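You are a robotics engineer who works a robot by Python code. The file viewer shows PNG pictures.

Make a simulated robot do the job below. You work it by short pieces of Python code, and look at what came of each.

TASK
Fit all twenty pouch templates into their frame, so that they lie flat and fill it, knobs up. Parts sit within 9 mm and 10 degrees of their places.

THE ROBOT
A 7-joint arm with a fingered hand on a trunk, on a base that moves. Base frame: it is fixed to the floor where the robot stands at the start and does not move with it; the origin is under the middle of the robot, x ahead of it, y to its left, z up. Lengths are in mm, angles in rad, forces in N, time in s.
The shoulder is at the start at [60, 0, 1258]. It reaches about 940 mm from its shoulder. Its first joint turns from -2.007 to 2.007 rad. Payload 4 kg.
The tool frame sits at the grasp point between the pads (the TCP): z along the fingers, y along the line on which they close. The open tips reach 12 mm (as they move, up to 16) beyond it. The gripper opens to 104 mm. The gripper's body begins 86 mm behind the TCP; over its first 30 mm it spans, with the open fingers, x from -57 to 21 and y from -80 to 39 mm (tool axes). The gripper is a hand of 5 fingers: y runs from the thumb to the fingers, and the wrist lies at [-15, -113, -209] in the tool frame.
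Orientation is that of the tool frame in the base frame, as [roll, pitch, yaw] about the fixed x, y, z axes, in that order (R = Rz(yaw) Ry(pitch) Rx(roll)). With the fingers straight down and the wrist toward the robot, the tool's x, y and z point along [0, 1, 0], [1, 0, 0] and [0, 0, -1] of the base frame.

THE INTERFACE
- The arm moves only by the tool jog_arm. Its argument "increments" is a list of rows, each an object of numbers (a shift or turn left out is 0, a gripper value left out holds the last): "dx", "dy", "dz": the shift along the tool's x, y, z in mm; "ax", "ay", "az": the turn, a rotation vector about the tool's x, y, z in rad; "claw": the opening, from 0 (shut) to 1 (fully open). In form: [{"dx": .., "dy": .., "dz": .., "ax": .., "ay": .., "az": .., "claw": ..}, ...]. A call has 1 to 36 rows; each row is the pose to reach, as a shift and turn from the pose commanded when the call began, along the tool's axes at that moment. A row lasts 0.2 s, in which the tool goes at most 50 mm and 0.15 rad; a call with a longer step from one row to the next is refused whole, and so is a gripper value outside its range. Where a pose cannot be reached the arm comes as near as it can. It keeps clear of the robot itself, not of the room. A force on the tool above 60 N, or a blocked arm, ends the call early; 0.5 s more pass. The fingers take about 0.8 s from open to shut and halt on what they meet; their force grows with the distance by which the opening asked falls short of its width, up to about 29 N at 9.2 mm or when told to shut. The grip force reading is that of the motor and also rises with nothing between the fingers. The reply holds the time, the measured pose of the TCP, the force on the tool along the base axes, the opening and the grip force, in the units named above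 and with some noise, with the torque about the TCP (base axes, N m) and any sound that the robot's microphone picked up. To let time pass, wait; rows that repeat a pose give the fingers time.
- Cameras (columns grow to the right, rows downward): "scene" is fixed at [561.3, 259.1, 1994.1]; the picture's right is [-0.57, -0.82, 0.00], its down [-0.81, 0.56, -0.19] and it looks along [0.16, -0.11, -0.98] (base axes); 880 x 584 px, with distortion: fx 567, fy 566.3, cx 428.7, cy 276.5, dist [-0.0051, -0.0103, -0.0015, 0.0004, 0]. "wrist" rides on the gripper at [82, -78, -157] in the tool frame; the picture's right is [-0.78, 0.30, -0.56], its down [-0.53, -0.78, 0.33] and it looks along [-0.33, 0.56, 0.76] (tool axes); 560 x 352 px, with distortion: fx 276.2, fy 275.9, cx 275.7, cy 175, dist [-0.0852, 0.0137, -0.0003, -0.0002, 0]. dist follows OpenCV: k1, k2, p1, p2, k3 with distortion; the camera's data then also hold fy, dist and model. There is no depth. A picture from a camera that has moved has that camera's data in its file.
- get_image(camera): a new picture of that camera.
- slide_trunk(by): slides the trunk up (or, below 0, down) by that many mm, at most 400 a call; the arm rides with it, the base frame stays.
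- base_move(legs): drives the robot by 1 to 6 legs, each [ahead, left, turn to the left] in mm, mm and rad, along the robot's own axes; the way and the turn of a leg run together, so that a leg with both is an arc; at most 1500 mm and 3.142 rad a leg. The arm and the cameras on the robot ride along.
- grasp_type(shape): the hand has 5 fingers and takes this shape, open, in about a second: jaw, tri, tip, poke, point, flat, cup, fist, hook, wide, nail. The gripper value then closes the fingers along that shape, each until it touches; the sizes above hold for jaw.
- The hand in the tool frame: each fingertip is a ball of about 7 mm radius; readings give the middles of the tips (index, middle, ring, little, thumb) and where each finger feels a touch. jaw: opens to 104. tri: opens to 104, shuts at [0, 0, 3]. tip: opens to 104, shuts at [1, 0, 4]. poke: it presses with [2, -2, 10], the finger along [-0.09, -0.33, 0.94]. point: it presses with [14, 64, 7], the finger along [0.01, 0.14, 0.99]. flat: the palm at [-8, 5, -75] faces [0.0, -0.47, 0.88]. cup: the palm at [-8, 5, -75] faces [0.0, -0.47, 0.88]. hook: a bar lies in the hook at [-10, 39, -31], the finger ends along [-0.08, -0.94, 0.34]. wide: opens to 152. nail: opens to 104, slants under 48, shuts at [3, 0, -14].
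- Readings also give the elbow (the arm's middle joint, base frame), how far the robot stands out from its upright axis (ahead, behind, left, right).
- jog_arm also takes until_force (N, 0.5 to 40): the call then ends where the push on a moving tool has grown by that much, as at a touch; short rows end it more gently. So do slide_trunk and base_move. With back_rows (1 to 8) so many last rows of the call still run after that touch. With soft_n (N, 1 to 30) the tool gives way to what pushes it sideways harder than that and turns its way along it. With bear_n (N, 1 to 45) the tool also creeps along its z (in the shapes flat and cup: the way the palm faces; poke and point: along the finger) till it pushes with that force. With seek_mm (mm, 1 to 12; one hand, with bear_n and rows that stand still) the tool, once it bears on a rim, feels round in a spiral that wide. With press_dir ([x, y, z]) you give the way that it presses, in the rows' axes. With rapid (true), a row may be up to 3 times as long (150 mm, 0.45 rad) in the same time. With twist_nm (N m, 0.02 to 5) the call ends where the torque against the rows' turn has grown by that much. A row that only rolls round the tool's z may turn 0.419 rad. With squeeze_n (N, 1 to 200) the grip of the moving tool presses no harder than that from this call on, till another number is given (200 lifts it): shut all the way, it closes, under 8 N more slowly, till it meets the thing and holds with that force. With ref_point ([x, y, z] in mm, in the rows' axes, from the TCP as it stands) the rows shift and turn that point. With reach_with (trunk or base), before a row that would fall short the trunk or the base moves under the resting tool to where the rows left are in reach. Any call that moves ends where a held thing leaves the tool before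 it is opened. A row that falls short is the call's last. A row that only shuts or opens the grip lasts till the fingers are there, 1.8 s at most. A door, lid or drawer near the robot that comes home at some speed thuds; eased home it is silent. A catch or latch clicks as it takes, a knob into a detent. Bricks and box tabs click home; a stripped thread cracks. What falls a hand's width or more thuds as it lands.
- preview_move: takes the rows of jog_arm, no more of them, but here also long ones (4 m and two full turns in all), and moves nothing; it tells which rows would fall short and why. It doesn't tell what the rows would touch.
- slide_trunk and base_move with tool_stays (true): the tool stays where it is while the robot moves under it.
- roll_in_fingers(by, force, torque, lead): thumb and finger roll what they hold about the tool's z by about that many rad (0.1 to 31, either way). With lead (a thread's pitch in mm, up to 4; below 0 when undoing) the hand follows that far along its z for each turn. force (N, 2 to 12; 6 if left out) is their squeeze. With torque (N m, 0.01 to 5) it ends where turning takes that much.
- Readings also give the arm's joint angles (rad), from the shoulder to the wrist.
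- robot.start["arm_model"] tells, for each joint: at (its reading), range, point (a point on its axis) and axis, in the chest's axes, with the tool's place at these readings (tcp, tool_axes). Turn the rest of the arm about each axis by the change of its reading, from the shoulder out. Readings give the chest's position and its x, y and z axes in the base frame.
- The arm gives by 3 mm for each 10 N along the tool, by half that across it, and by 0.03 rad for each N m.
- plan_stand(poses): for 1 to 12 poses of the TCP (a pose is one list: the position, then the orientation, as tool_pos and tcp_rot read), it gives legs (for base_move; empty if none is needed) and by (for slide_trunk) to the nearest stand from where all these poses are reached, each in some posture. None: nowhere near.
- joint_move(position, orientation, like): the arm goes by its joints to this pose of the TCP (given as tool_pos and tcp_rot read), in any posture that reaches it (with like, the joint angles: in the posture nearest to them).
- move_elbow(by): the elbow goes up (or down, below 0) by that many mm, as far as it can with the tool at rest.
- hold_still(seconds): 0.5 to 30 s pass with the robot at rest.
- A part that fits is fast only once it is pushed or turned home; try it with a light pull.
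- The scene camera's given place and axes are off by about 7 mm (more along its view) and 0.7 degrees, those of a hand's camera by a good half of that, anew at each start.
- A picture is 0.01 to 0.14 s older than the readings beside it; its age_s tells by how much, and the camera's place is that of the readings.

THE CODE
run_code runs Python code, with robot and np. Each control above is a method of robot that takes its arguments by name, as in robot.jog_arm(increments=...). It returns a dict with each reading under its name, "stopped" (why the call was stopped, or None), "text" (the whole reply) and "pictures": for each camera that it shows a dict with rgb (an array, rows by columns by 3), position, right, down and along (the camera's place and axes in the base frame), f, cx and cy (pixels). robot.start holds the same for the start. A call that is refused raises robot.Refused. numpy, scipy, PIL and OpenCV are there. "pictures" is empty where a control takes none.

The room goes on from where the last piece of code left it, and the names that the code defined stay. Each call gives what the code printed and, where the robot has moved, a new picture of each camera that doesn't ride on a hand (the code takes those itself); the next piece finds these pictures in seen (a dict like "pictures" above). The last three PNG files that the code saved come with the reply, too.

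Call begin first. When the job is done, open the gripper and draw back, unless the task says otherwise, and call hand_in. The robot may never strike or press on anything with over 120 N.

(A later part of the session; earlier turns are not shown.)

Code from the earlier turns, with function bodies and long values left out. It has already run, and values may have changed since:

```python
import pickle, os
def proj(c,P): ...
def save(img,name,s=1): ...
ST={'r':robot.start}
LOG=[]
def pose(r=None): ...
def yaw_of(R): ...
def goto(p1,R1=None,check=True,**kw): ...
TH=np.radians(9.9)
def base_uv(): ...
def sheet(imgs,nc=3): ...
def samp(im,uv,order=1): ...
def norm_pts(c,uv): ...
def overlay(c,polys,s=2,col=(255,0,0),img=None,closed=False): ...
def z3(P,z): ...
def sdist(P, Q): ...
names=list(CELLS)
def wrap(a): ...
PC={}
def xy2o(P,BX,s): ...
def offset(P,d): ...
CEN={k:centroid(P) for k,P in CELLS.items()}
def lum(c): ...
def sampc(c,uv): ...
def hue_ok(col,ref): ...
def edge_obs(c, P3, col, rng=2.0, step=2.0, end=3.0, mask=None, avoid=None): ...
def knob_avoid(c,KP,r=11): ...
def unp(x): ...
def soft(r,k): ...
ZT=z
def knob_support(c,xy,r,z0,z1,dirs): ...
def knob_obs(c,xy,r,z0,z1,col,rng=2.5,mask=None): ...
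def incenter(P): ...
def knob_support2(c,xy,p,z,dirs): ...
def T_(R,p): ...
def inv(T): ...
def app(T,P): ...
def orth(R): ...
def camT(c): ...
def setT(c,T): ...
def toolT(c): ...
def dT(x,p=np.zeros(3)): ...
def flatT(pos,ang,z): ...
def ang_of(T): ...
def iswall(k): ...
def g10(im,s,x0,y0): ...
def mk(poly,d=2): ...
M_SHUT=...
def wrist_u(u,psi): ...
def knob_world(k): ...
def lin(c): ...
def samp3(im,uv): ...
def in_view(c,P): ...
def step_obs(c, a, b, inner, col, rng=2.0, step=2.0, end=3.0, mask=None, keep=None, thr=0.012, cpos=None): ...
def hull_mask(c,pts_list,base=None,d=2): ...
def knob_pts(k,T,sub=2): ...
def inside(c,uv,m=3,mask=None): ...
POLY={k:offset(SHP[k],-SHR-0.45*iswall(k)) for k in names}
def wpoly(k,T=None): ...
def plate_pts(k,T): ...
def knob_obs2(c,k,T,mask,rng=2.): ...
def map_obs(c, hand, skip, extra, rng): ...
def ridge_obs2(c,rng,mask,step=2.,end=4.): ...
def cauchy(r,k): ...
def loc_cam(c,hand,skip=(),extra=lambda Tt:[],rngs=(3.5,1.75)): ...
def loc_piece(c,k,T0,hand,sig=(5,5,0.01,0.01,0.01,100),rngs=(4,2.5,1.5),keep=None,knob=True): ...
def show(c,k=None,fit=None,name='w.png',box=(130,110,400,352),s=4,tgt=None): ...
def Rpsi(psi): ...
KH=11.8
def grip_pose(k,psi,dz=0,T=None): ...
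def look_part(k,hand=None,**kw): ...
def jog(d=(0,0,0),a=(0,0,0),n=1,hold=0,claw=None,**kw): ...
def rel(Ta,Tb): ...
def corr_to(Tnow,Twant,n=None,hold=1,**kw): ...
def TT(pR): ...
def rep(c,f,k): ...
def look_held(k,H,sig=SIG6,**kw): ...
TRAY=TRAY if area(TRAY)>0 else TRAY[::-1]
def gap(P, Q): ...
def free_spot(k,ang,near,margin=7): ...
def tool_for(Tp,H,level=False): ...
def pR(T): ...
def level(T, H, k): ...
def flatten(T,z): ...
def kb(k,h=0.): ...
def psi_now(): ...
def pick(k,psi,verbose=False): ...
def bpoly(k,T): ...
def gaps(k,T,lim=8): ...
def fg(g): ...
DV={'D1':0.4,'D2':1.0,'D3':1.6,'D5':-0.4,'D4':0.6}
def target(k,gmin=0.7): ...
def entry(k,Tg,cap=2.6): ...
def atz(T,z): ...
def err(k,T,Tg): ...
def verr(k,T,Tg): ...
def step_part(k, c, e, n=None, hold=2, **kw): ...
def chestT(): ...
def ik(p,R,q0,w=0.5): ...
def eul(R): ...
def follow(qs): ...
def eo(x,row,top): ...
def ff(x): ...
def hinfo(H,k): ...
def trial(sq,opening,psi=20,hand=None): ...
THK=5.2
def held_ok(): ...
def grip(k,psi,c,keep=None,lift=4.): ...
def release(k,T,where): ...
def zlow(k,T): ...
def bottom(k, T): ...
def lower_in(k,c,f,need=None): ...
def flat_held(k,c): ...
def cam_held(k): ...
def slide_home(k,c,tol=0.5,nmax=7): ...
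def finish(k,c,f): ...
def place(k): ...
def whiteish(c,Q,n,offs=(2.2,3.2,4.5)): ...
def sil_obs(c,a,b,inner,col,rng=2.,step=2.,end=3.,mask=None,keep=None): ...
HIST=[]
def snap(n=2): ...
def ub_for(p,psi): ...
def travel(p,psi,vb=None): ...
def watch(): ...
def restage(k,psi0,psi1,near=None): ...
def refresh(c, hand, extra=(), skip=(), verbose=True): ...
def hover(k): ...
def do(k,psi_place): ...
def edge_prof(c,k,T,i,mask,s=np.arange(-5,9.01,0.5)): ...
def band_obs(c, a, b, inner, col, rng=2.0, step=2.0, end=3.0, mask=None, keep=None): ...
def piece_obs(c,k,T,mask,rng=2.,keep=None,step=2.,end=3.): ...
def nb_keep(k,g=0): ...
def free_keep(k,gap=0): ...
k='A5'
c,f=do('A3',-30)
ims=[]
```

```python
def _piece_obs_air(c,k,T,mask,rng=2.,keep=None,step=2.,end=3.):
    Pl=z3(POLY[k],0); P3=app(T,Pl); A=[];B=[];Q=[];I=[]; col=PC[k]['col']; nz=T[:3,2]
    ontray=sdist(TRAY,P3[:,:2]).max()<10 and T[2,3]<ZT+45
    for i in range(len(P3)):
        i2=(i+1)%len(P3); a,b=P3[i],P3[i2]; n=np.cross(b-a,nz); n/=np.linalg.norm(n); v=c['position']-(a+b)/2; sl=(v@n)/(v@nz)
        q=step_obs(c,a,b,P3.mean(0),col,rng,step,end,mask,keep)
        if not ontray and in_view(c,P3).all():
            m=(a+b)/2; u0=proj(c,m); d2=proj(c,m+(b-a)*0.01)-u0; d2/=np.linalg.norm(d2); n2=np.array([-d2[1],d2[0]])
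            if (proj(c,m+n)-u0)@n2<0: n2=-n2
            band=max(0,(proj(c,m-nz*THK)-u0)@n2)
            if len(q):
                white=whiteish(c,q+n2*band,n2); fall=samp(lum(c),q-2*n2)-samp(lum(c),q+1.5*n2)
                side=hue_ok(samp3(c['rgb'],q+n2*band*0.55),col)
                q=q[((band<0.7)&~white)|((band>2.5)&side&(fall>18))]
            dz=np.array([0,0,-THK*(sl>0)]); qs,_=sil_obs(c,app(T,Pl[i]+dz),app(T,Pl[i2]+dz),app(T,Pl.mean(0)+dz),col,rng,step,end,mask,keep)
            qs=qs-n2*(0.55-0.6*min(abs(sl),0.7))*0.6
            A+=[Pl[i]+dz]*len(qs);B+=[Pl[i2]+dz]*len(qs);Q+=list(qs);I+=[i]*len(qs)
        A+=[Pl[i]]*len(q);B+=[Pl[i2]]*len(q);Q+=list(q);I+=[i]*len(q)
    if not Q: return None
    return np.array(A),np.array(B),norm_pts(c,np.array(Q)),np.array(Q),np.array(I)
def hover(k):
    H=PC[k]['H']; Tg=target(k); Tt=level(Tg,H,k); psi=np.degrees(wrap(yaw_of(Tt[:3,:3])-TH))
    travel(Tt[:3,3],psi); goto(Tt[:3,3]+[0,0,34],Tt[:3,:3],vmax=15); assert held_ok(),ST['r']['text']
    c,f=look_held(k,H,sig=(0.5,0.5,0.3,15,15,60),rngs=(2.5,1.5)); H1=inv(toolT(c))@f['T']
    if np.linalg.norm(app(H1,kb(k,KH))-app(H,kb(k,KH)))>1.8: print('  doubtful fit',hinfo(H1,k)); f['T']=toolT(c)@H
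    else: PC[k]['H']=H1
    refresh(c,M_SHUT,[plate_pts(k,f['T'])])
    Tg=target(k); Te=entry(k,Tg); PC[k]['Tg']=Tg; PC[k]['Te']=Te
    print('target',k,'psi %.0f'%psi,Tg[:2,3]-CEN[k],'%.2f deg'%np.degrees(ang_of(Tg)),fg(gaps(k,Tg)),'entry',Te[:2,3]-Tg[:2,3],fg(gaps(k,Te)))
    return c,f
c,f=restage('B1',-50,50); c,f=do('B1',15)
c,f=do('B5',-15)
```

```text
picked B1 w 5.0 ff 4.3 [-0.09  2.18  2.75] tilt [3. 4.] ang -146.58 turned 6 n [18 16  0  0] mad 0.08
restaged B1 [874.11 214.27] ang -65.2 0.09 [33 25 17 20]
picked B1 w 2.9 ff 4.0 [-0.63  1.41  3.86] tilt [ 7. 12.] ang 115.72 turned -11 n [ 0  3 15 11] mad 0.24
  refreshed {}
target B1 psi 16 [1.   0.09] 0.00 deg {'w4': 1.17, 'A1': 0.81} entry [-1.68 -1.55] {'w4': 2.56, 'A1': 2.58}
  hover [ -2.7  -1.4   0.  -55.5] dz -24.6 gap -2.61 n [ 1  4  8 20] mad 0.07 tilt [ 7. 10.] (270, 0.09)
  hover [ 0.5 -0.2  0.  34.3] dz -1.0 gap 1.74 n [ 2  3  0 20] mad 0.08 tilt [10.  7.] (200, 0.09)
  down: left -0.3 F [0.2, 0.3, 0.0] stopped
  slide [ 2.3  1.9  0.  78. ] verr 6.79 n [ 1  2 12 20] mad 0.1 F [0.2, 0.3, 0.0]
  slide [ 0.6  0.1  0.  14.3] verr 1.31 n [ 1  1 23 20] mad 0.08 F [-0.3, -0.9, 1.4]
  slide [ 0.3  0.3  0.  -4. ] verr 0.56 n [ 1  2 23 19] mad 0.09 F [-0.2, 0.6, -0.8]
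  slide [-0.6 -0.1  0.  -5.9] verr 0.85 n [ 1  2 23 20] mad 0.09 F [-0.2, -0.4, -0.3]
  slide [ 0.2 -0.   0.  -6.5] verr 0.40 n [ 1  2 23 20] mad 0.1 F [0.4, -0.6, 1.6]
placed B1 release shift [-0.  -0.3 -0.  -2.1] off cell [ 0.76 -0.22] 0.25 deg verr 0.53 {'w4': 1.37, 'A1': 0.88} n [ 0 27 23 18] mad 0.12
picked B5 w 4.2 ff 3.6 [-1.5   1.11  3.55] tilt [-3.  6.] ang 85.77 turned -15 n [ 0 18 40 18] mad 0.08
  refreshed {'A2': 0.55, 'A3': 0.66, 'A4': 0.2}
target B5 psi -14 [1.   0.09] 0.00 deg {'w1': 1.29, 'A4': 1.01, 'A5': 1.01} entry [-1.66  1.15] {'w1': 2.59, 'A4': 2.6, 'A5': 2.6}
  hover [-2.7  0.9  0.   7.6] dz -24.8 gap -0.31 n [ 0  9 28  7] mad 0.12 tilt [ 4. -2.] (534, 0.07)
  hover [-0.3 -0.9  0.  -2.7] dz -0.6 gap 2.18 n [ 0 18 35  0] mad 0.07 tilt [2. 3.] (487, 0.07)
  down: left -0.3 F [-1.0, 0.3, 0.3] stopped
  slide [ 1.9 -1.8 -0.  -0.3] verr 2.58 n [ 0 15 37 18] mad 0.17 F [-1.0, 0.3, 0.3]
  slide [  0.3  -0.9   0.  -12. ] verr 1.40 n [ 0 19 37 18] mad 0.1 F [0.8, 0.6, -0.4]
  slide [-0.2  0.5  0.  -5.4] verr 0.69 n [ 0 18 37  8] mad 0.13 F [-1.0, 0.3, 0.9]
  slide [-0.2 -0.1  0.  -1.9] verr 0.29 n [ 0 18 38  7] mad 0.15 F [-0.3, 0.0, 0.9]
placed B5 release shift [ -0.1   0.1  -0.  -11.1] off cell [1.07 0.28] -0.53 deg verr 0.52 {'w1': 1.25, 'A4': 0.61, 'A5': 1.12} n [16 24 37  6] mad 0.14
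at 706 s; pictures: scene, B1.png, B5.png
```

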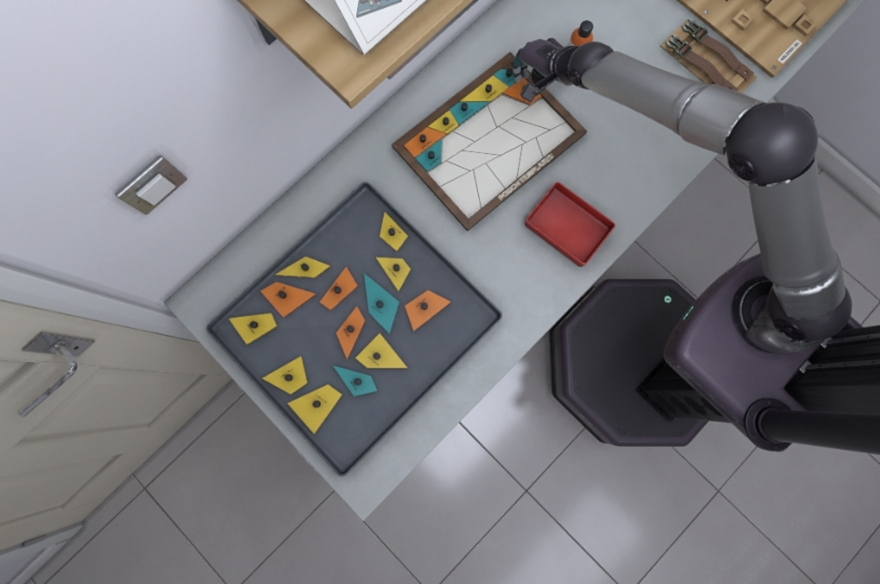

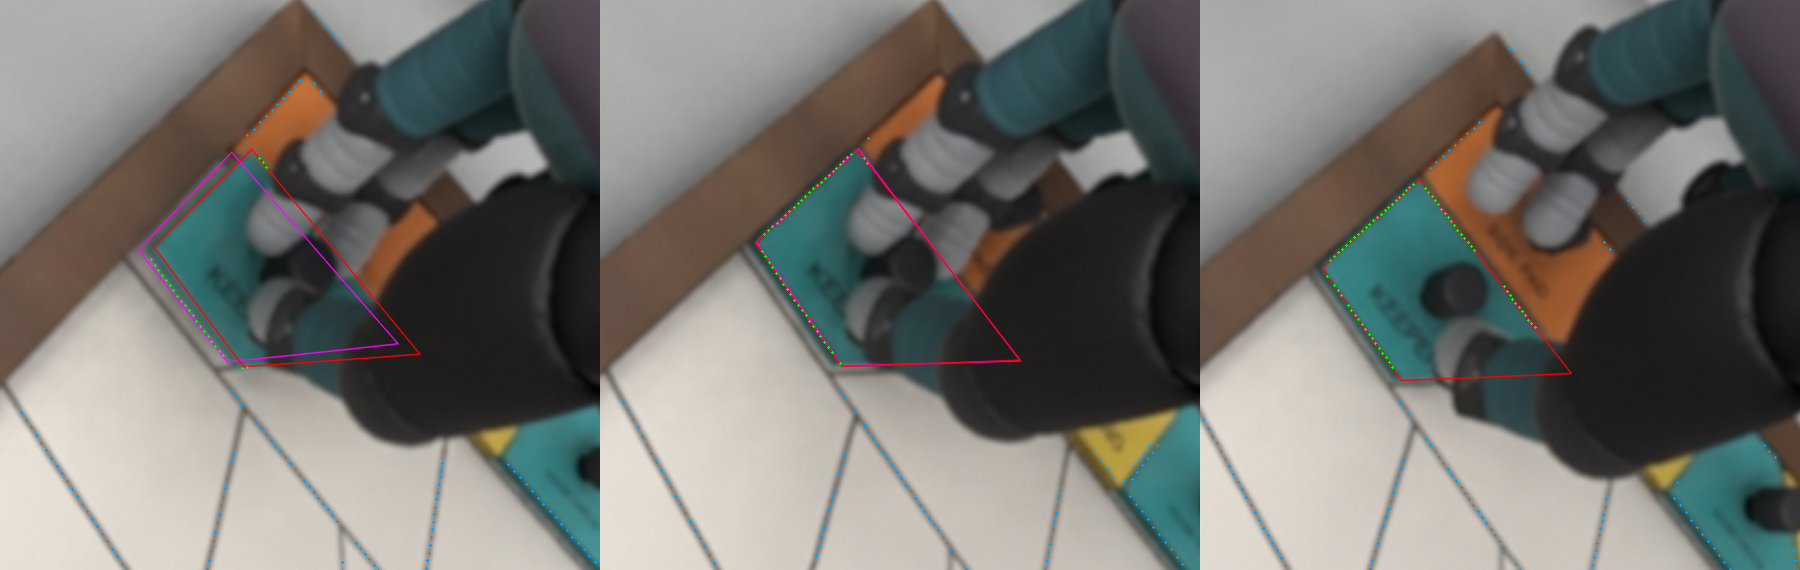

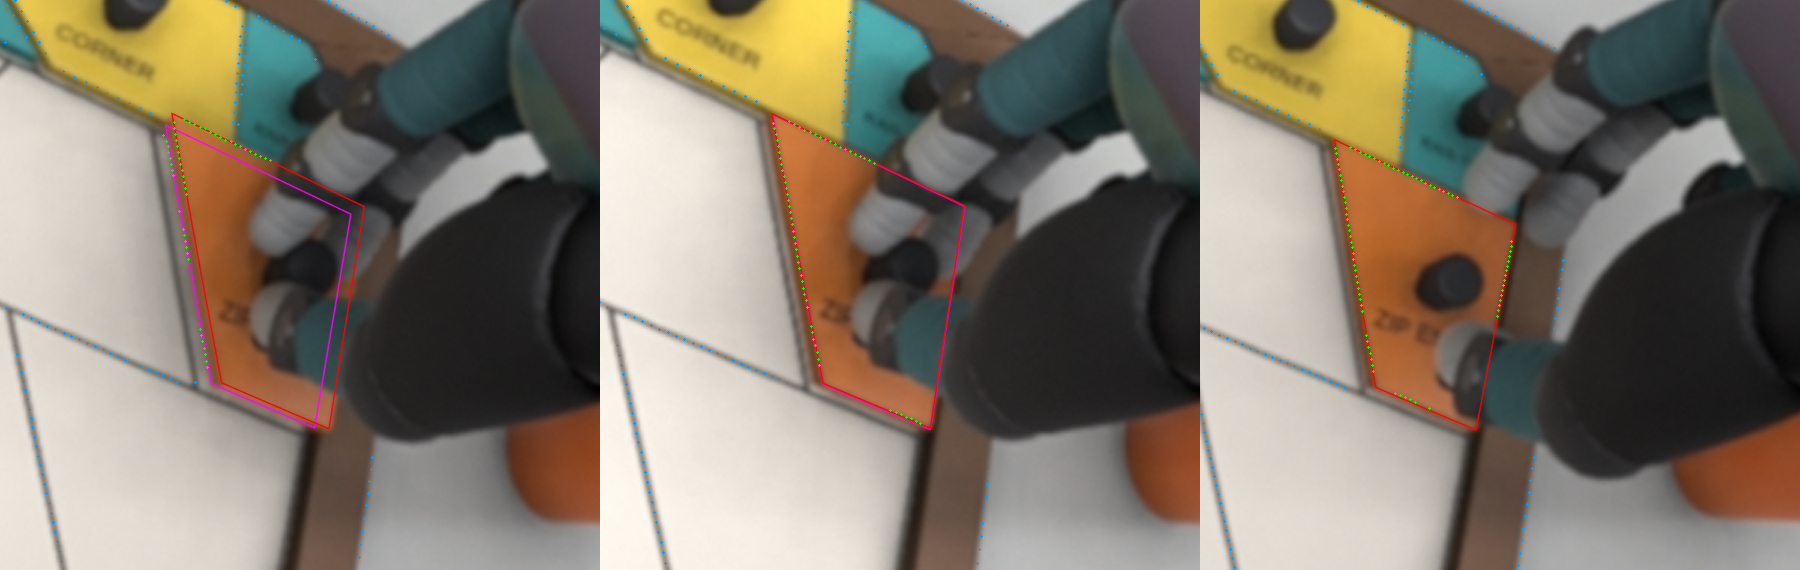

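```python
c,f=restage('B3',-55,55); c,f=do('B3',15)
c,f=do('B2',25)
```

```text
picked B3 w 4.8 ff 3.8 [-0.92  0.65  2.46] tilt [ 1. -0.] ang -133.82 turned -18 n [33 22  0 21] mad 0.08
restaged B3 [697.69 179.52] ang -69.6 0.06 [33 24 13 34]
picked B3 w 6.1 ff 2.8 [0.13 1.36 3.55] tilt [8. 6.] ang 114.72 turned 7 n [ 8 16 32 35] mad 0.07
  refreshed {'A1': 0.89, 'A2': 0.39, 'B1': 0.34}
target B3 psi 15 [0.72 0.07] 0.18 deg {'A2': 0.69, 'A3': 1.2, 'A4': 7.15} entry [-1.88 -0.13] {'A2': 2.58, 'A3': 3.08}
  hover [-2.4  2.   0.   4. ] dz -24.3 gap 0.17 n [ 8 16 19 35] mad 0.08 tilt [ 1. 14.] (664, 0.08)
  hover [-0.4 -0.1  0.   3.2] dz 0.7 gap 2.08 n [ 8 16 30 35] mad 0.05 tilt [-3.  9.] (581, 0.07)
  down: left -0.4 F [-0.5, 0.2, 0.6] 
  slide [ 1.8 -0.5 -0.1 -2.2] verr 2.02 n [ 9 11 31 35] mad 0.08 F [-0.5, 0.2, 0.6]
  slide [ 0.3  0.1 -0.  -2.5] verr 0.46 n [ 8 16 32 35] mad 0.08 F [-0.6, 1.3, 1.4]
placed B3 release shift [ 0.2 -0.3 -0.  -0.4] off cell [ 0.63 -0.4 ] 0.30 deg verr 0.54 {'A2': 0.88, 'A3': 1.21, 'A4': 6.9} n [ 5 52 32 35] mad 0.05
picked B2 w 4.1 ff 3.8 [-1.36  1.78  2.23] tilt [ 7. 17.] ang 124.17 turned 12 n [10  0 22 54] mad 0.11
  refreshed {'B1': 0.1}
target B2 psi 24 [0.82 0.07] -0.05 deg {'A1': 1.41, 'A2': 0.7, 'B1': 1.24, 'B3': 1.58} entry [-2.17 -0.03] {'A1': 3.58, 'A2': 2.87, 'B1': 2.59, 'B3': 2.58}
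  hover [ -2.6   0.9   0.  -15.8] dz -26.3 gap 0.09 n [ 9  0 22 35] mad 0.13 tilt [ 4. 16.] (483, 0.08)
  hover [0.4 0.2 0.  0. ] dz 1.3 gap 2.56 n [ 9  0 22 69] mad 0.13 tilt [-11.  19.] (398, 0.08)
  down: left -0.3 F [0.3, -0.2, 0.8] stopped
  slide [ 2.9 -0.5  0.   1.8] verr 3.03 n [ 0  0 22 51] mad 0.09 F [0.3, -0.2, 0.8]
  slide [ 1.1 -0.7 -0.1 -9. ] verr 1.62 n [ 8  0 23 52] mad 0.09 F [-0.1, -0.1, 0.0]
  slide [-0.1 -0.  -0.1 -6.2] verr 0.38 n [ 8  0 22 51] mad 0.08 F [-0.1, 0.4, 0.0]
placed B2 release shift [ 0.4 -0.7  0.  -6.3] off cell [ 1.29 -0.64] -0.06 deg verr 0.85 {'A1': 0.99, 'A2': 0.27, 'B1': 1.51, 'B3': 0.74} n [10  7 33 51] mad 0.06
at 808 s; pictures: scene, B3.png, B2.png
```

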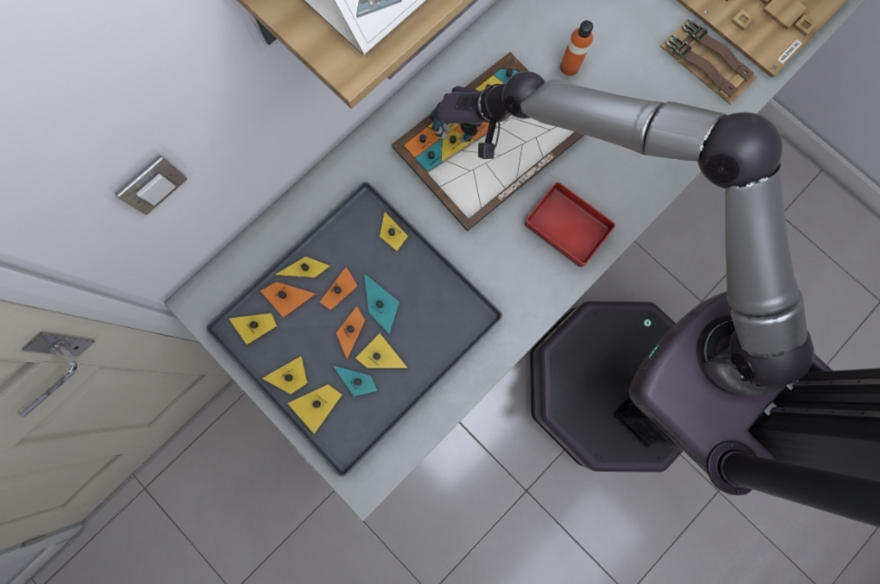

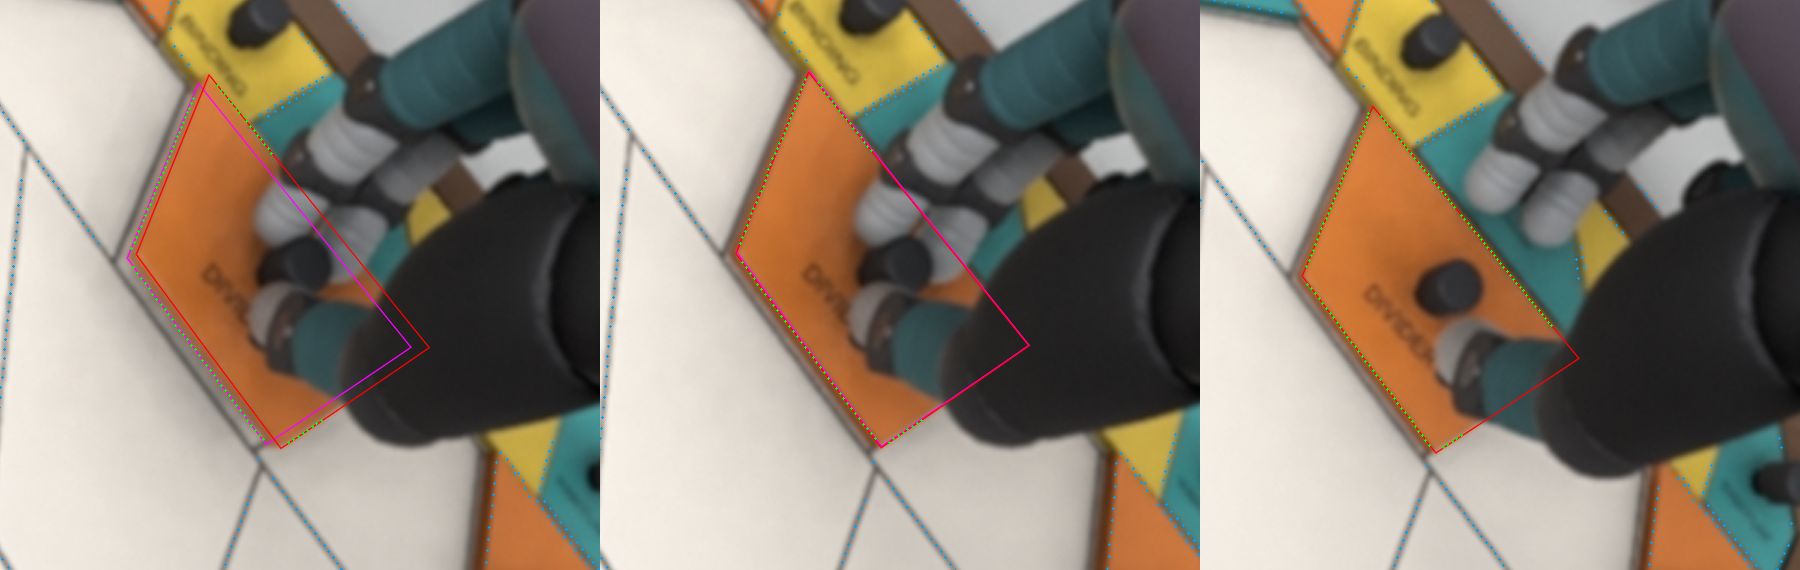

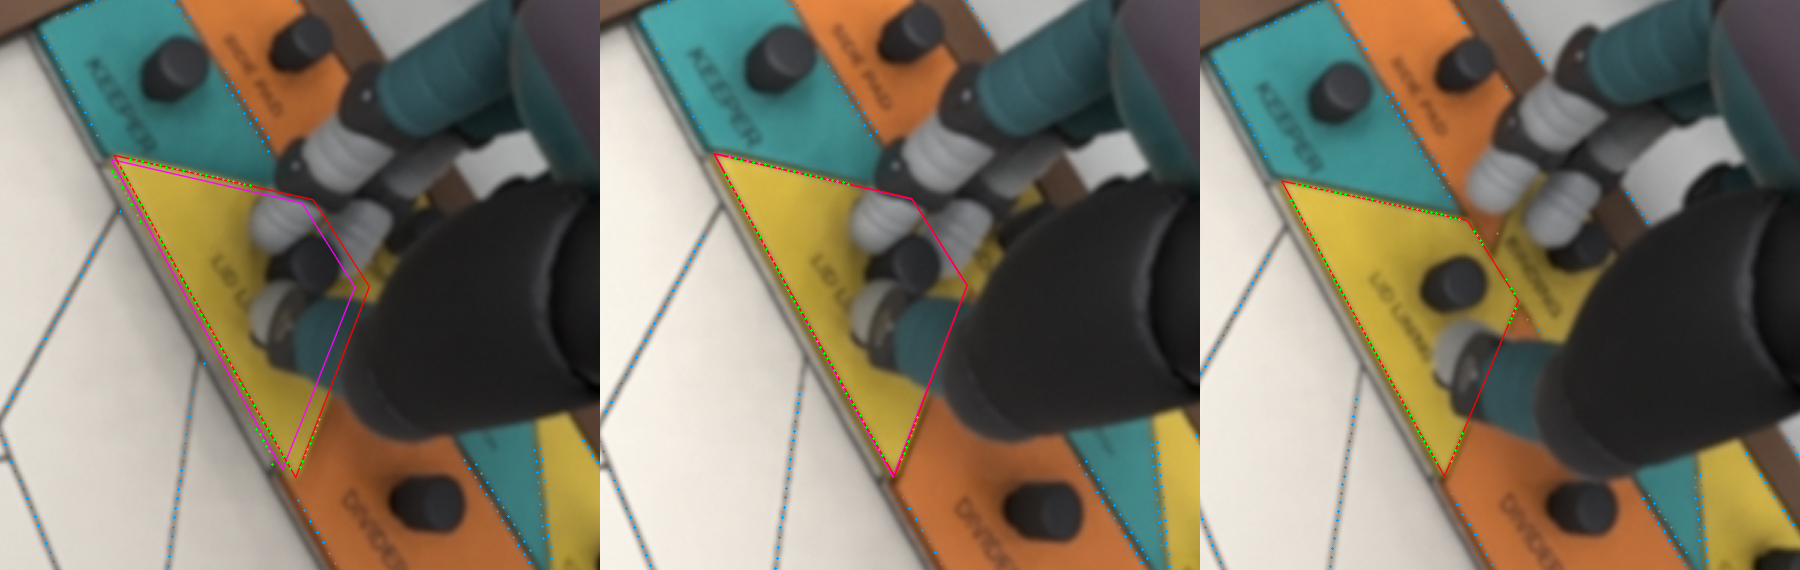

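```python
c,f=restage('B4',50,-55); c,f=do('B4',-12)
c,f=do('C1',-35)
```

```text
picked B4 w 2.8 ff 3.0 [-0.22  1.61  2.82] tilt [-16.  20.] ang -26.60 turned 7 n [22 22 24  0] mad 0.04
restaged B4 [744.5  464.07] ang 61.2 0.1 [27 22 21 18]
picked B4 w 5.0 ff 2.9 [-0.52 -0.65  3.13] tilt [ 5. -3.] ang 88.71 turned -12 n [ 0  6 33 47] mad 0.07
  refreshed {'A1': 0.74, 'A2': 0.38, 'A3': 0.9, 'B2': 0.17, 'B3': 0.24}
target B4 psi -11 [1.   0.04] 0.02 deg {'A3': 1.88, 'A4': 0.96, 'B3': 0.7, 'B5': 1.3} entry [-3.81 -0.89] {'A3': 5.74, 'A4': 4.82, 'B3': 2.54, 'B5': 2.55}
  hover [-4.4 -1.5  0.  -5.8] dz -26.0 gap 0.19 n [ 0  0 20 39] mad 0.32 tilt [-6.  9.] (620, 0.09)
  hover [ 0.7  0.2  0.  -5.2] dz 0.5 gap 2.54 n [ 0  6  1 19] mad 0.15 tilt [-18.   4.] (535, 0.08)
  down: left 0.7 F [-0.2, 0.4, 0.8] stopped
  slide [  5.4   0.3   0.  -10.1] verr 5.80 n [ 0  0 33  0] mad 0.05 F [-0.2, 0.4, 0.8]
  slide [-0.5  0.  -0.  10.4] verr 0.90 n [ 0  7 33 43] mad 0.09 F [0.0, -1.3, 1.6]
  slide [-0.5  0.1 -0.  11.5] verr 0.97 n [ 0  7 33 46] mad 0.09 F [-0.3, 1.0, -0.7]
  slide [ 0.1  0.1  0.  22.7] verr 1.30 n [ 0  6 33 37] mad 0.06 F [-0.1, 0.4, 1.7]
  slide [-0.2  0.3  0.  -4.6] verr 0.64 n [ 0  6 33 34] mad 0.06 F [-0.6, -0.4, -0.1]
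  slide [-0.2  0.4  0.  -8.6] verr 0.93 n [ 0  6 33 35] mad 0.05 F [0.8, -0.7, 0.1]
  slide [-0.1  0.5  0.  -6.8] verr 0.83 n [ 0  7 33 33] mad 0.08 F [0.8, -0.3, 0.1]
  slide [ 0.1  0.2  0.  -3.7] verr 0.44 n [ 0  6 33 42] mad 0.06 F [-0.1, 0.1, -0.5]
placed B4 release shift [-0.1 -0.1 -0.   1.7] off cell [ 0.73 -0.33] 0.33 deg verr 0.69 {'A3': 2.29, 'A4': 1.17, 'B3': 1.31, 'B5': 0.88} n [13 22 33 46] mad 0.12
picked C1 w 5.8 ff 3.9 [-1.06  0.9   3.16] tilt [-5.  2.] ang 67.64 turned -50 n [ 0 16 23 12] mad 0.04
  refreshed {'A1': 0.82}
target C1 psi -32 [1.43 0.15] -0.02 deg {'w4': 1.16, 'B1': 0.7, 'B2': 1.46} entry [-1.88 -1.61] {'w4': 2.59, 'B1': 2.57, 'B2': 3.33}
  hover [-3.  -3.1  0.   5.9] dz -25.7 gap -0.62 n [ 0  6 18 14] mad 0.11 tilt [ 2. -0.] (300, 0.08)
  hover [ 1.  -0.2  0.  -4.3] dz -0.5 gap 2.17 n [ 0 15 23  0] mad 0.1 tilt [-1.  1.] (232, 0.07)
  down: left -1.1 F [-0.5, -0.8, 1.2] 
  slide [ 3.6  1.7  0.  15.5] verr 4.42 n [ 0  0 23  8] mad 0.05 F [-0.5, -0.8, 1.2]
  slide [ 0.3  0.1 -0.  16.1] verr 1.02 n [ 0 14 23  2] mad 0.08 F [-1.1, -1.0, 2.2]
  slide [-0.1  0.  -0.   7.7] verr 0.40 n [ 0 15 23  5] mad 0.05 F [-0.1, 0.6, 0.8]
placed C1 release shift [-0.1 -0.3 -0.   7.4] off cell [ 1.43 -0.11] -0.03 deg verr 0.27 {'w4': 1.41, 'B1': 0.69, 'B2': 1.46} n [18 29 23  9] mad 0.12
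at 910 s; pictures: scene, B4.png, C1.png
```

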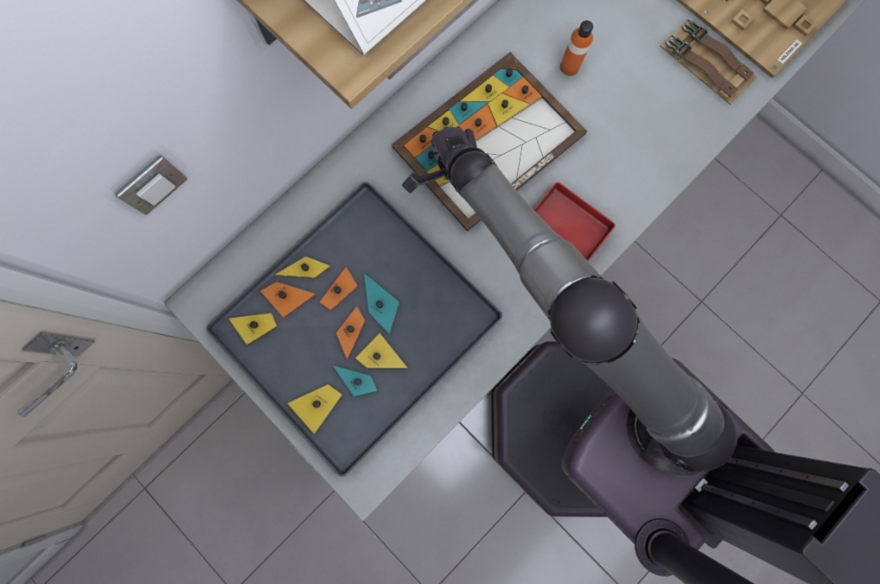

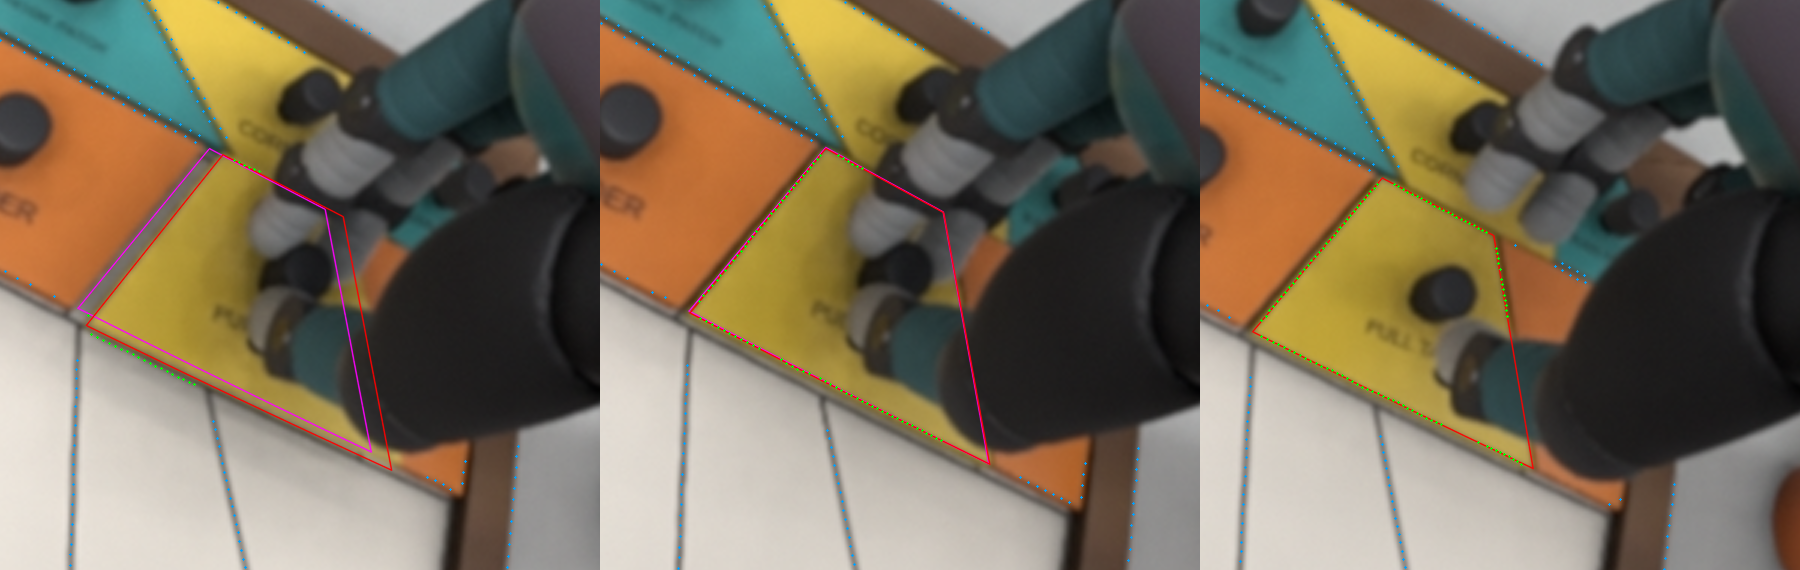

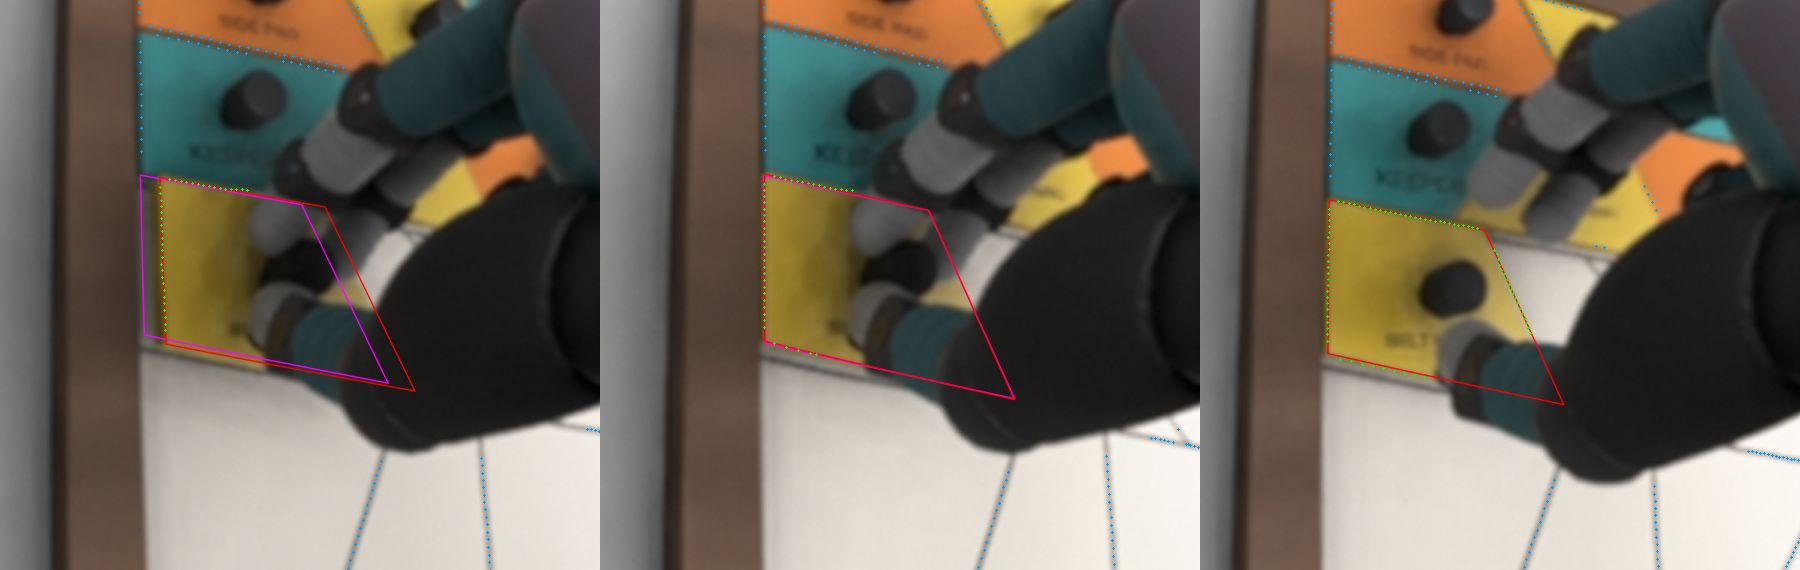

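```python
pickle.dump({j:dict(PC[j]) for j in names},open('pc.pkl','wb'))
c,f=restage('C2',-50,55,near=(830,200)); c,f=do('C2',20)
c,f=do('C3',20)
```

```text
picked C2 w 3.0 ff 3.3 [1.13 1.13 3.58] tilt [-15. -12.] ang -130.29 turned -62 n [37  0  0 39] mad 0.11
restaged C2 [829.89 200.48] ang -73.7 0.06 [47  0 31 45]
picked C2 w 2.8 ff 3.3 [-0.19  0.77  4.14] tilt [ 30. -16.] ang 119.31 turned 14 n [20  6 33 45] mad 0.12
  refreshed {'C1': 0.37}
target C2 psi 19 [1.59 0.14] 0.00 deg {'B2': 1.26, 'C1': 1.5} entry [-1.32 -2.01] {'B2': 2.57, 'C1': 2.57}
  hover [-0.8 -2.3  0.  56.5] dz -24.3 gap -0.54 n [21  5 17 48] mad 0.09 tilt [-31.  19.] (513, 0.1)
  hover [ 0.3  0.7  0.  -4.8] dz 0.5 gap 2.79 n [21  6  3 89] mad 0.1 tilt [-31.  17.] (438, 0.1)
  down: left 0.2 F [-0.1, -0.1, 0.3] stopped
  slide [ 2.8  2.4 -0.  22.9] verr 4.47 n [21  0 32 45] mad 0.1 F [-0.1, -0.1, 0.3]
  slide [ -0.6  -0.2  -0.  -12.9] verr 1.31 n [21  4 33 45] mad 0.07 F [0.3, -1.2, 3.2]
  slide [ -0.6  -0.4  -0.  -15.3] verr 1.46 n [20  4 32 45] mad 0.09 F [0.8, -0.2, 2.3]
  slide [-0.   0.1 -0.  -9.4] verr 0.69 n [20  4 32 45] mad 0.07 F [-0.2, 0.3, 1.0]
  slide [ 0.6  0.2 -0.  -3. ] verr 0.75 n [20  4 32 45] mad 0.07 F [0.0, -1.5, 0.0]
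  slide [ 0.   0.4 -0.1  9.9] verr 0.73 n [21  5 33 45] mad 0.12 F [-0.4, -0.4, 0.7]
  slide [ 0.5  0.2 -0.  17. ] verr 1.47 n [21  4 33 45] mad 0.09 F [0.5, 0.3, 1.0]
  slide [-0.5  0.1 -0.1 -0.6] verr 0.59 n [21  4 33 45] mad 0.13 F [-0.6, 0.1, 0.3]
placed C2 release shift [-0.1  0.   0.  21. ] off cell [ 2.09 -0.01] 1.23 deg verr 1.84 {'B2': 0.89, 'C1': 0.9} n [18 16 31 45] mad 0.1
picked C3 w 6.7 ff 2.6 [-0.29  0.87  3.98] tilt [-14.  -8.] ang 121.94 turned -34 n [19 24 39 31] mad 0.05
  refreshed {'A2': 0.58, 'B1': 1.16, 'B2': 0.42, 'C1': 0.41, 'C2': 0.4}
target C3 psi 22 [ 1.34 -1.07] 0.01 deg {'B2': 1.59, 'B3': 0.7, 'B4': 0.68, 'C2': 0.67} entry [-1.9  -4.85] {'B2': 3.46, 'B3': 2.57, 'B4': 2.55, 'C2': 2.51}
  hover [-2.3 -3.1  0.  -8.2] dz -23.8 gap 0.11 n [19 22 35 36] mad 0.08 tilt [-4. -4.] (678, 0.09)
  hover [1.  1.  0.  1.2] dz -0.6 gap 2.43 n [19 24 47 54] mad 0.08 tilt [ 2. -6.] (601, 0.08)
  down: left -0.1 F [0.5, 0.6, 0.1] stopped
  slide [ 2.   5.7  0.  41.8] verr 7.58 n [19 19 50 36] mad 0.11 F [0.5, 0.6, 0.1]
  slide [ 1.2  1.   0.1 33.2] verr 2.92 n [21 19 50 34] mad 0.15 F [0.3, -0.2, 0.5]
  slide [-0.2  0.4  0.1 12.4] verr 1.35 n [21 19 50 37] mad 0.14 F [1.0, 0.4, 0.5]
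  slide [ -0.3  -0.    0.1 -15.2] verr 1.15 n [20 20 49 36] mad 0.13 F [-0.8, 0.2, -0.5]
  slide [ -0.4   0.3   0.  -23.7] verr 1.96 n [20 20 49 37] mad 0.18 F [0.0, 0.1, 0.0]
  slide [ 0.4  0.1  0.1 -9. ] verr 1.08 n [20 21 48 36] mad 0.13 F [0.8, 0.0, 0.3]
  slide [-0.2 -0.5  0.1 -3.7] verr 0.69 n [20 20 48 36] mad 0.14 F [0.4, -0.2, 0.1]
placed C3 release shift [-0.5  0.  -0.   2. ] off cell [ 1.1  -0.52] 0.33 deg verr 0.94 {'B2': 2.04, 'B3': 1.14, 'B4': 0.79, 'C2': 0.18} n [19 46 46 34] mad 0.19
at 1021 s; pictures: scene, C2.png, C3.png
```

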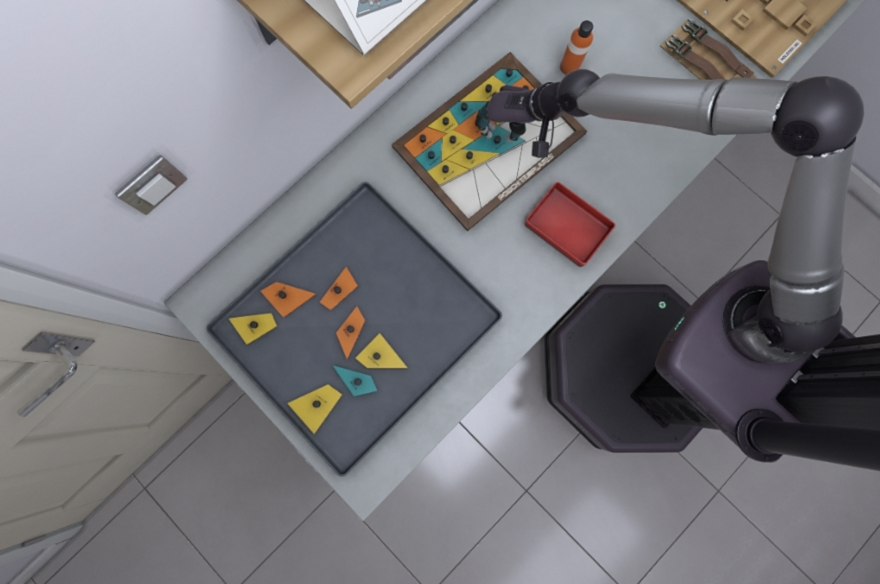

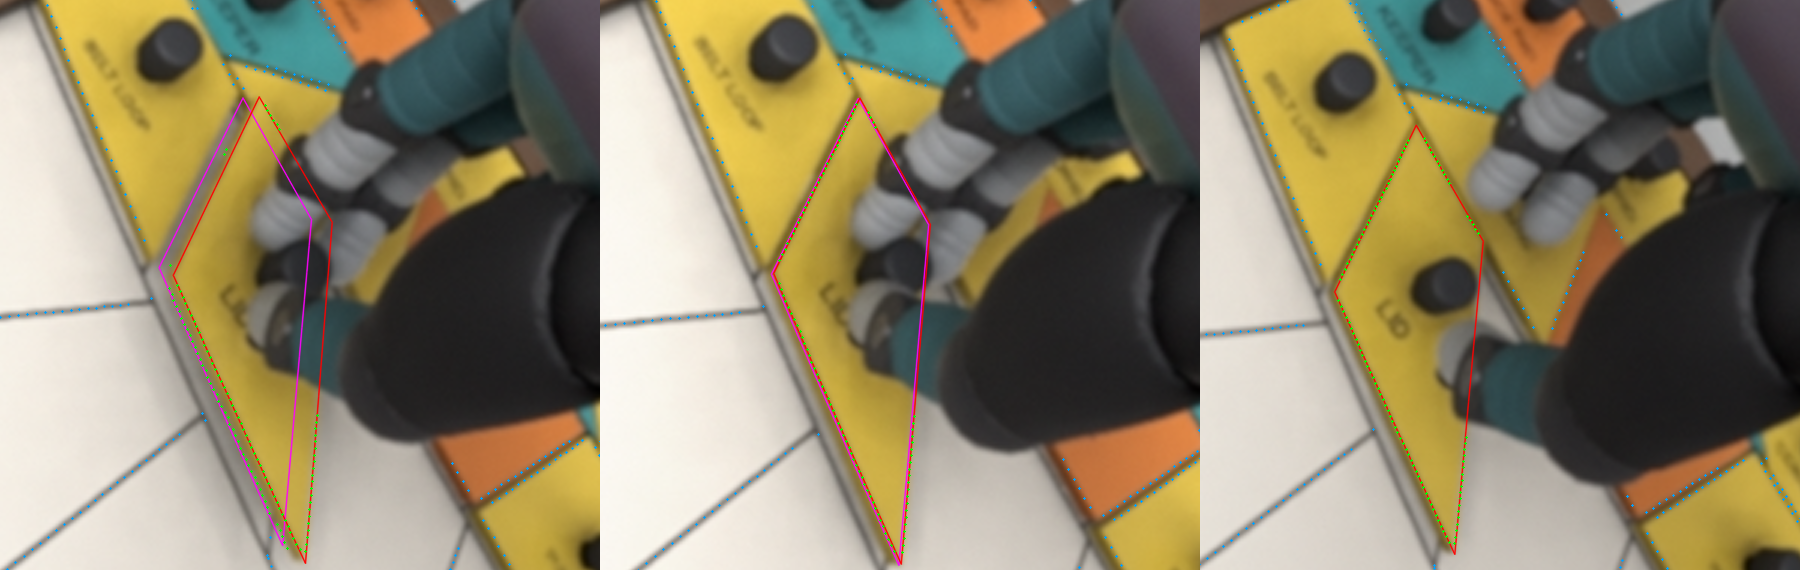

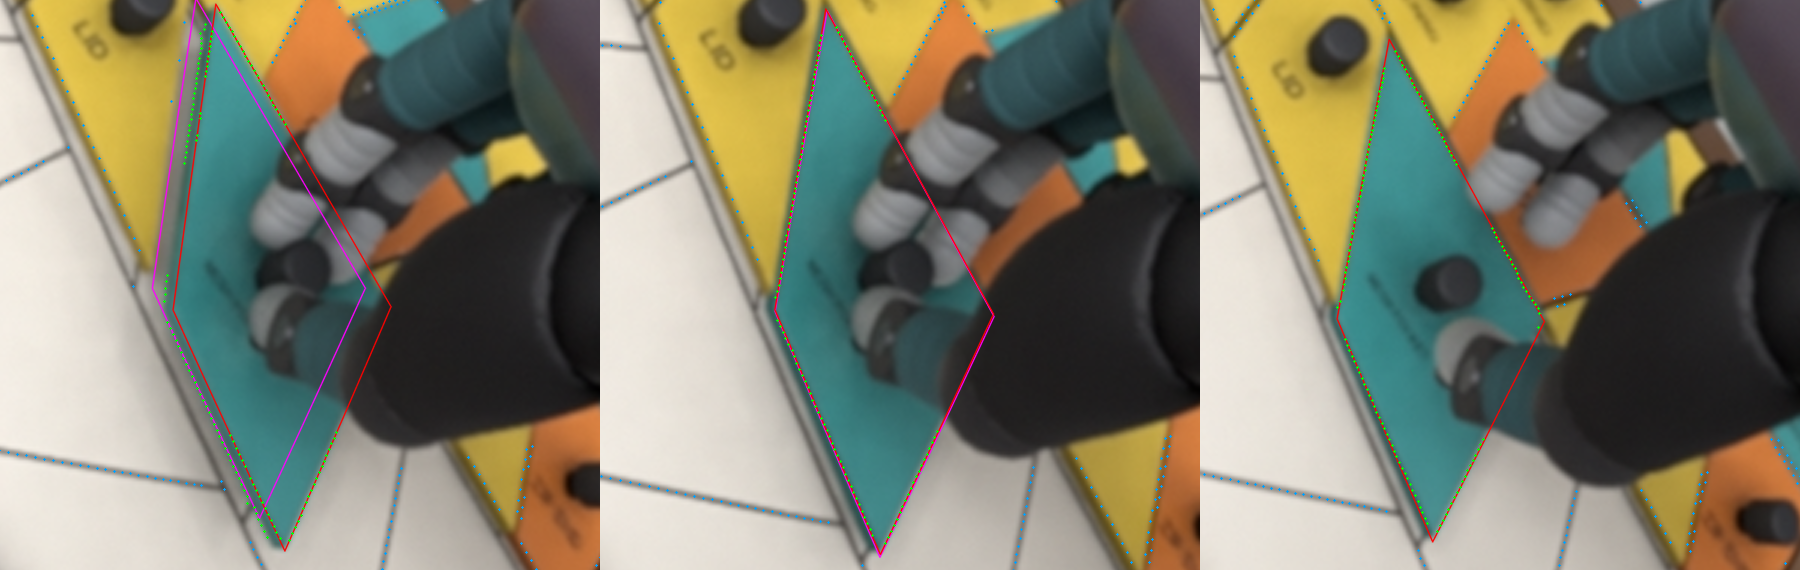

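```python
DV['C5']=-0.4
c,f=restage('C5',50,-55,near=(830,200)); c,f=do('C5',-12)
c,f=do('C4',22)
```

```text
picked C5 w 6.1 ff 4.0 [0.85 0.66 3.76] tilt [-31.  14.] ang -29.92 turned -44 n [25 50 28  0] mad 0.08
restaged C5 [831.07 200.39] ang 79.2 0.08 [31 50 33 10]
time: 1058.6
tool_pos: [800.3, 364.1, 954.9]
tcp_rot: [-3.138, -0.005, 2.922]
force: [0.6, -1.0, -0.2]
moment: [0.02, 0.02, 0.03]
width: 24.5
finger_force: 0.0
shape: tri
fingertips: [[8.8, 18.7, 4.3], [-8.7, 19.9, 3.7], [-25.4, -7.1, -56.3], [-36.2, -8.2, -61.3], [-0.5, -20.6, 3.1]]
joint angles: [0.532, 0.981, 0.841, 1.218, -0.082, 0.902, -1.197]
elbow: [493.7, 104.6, 1281.6]
joints allow a turn about the tool's z of: [3.491, -1.222]
trunk travel left (down, up): [-665.0, 325.0]
robot x, y, heading: [162.8, 196.3, 0.169]
stands out: [723.0, 276.0, 276.0, 276.0]
chest position: [165.0, 197.4, 1085.0]
chest axes: [[0.986, 0.1669, -0.002], [-0.1669, 0.986, -0.0002], [0.0019, 0.0005, 1.0]]
Traceback (most recent call last):
  File "code53", line 56, in do
    pick(k,psi); return place(k)
    ~~~~^^^^^^^
  File "code37", line 27, in pick
    p,R=grip_pose(k,psi); travel(p,psi)
                          ~~~~~~^^^^^^^
  File "code53", line 14, in travel
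    goto(q,R,vmax=30,wmax=0.11); watch()
    ~~~~^^^^^^^^^^^^^^^^^^^^^^^
  File "code5", line 27, in goto
    print(r['text']); raise RuntimeError('goto off %.1f %.3f'%(e,ea))
                      ^^^^^^^^^^^^^^^^^^^^^^^^^^^^^^^^^^^^^^^^^^^^^^^
RuntimeError: goto off 4.3 0.008
at 1059 s; pictures: scene
```

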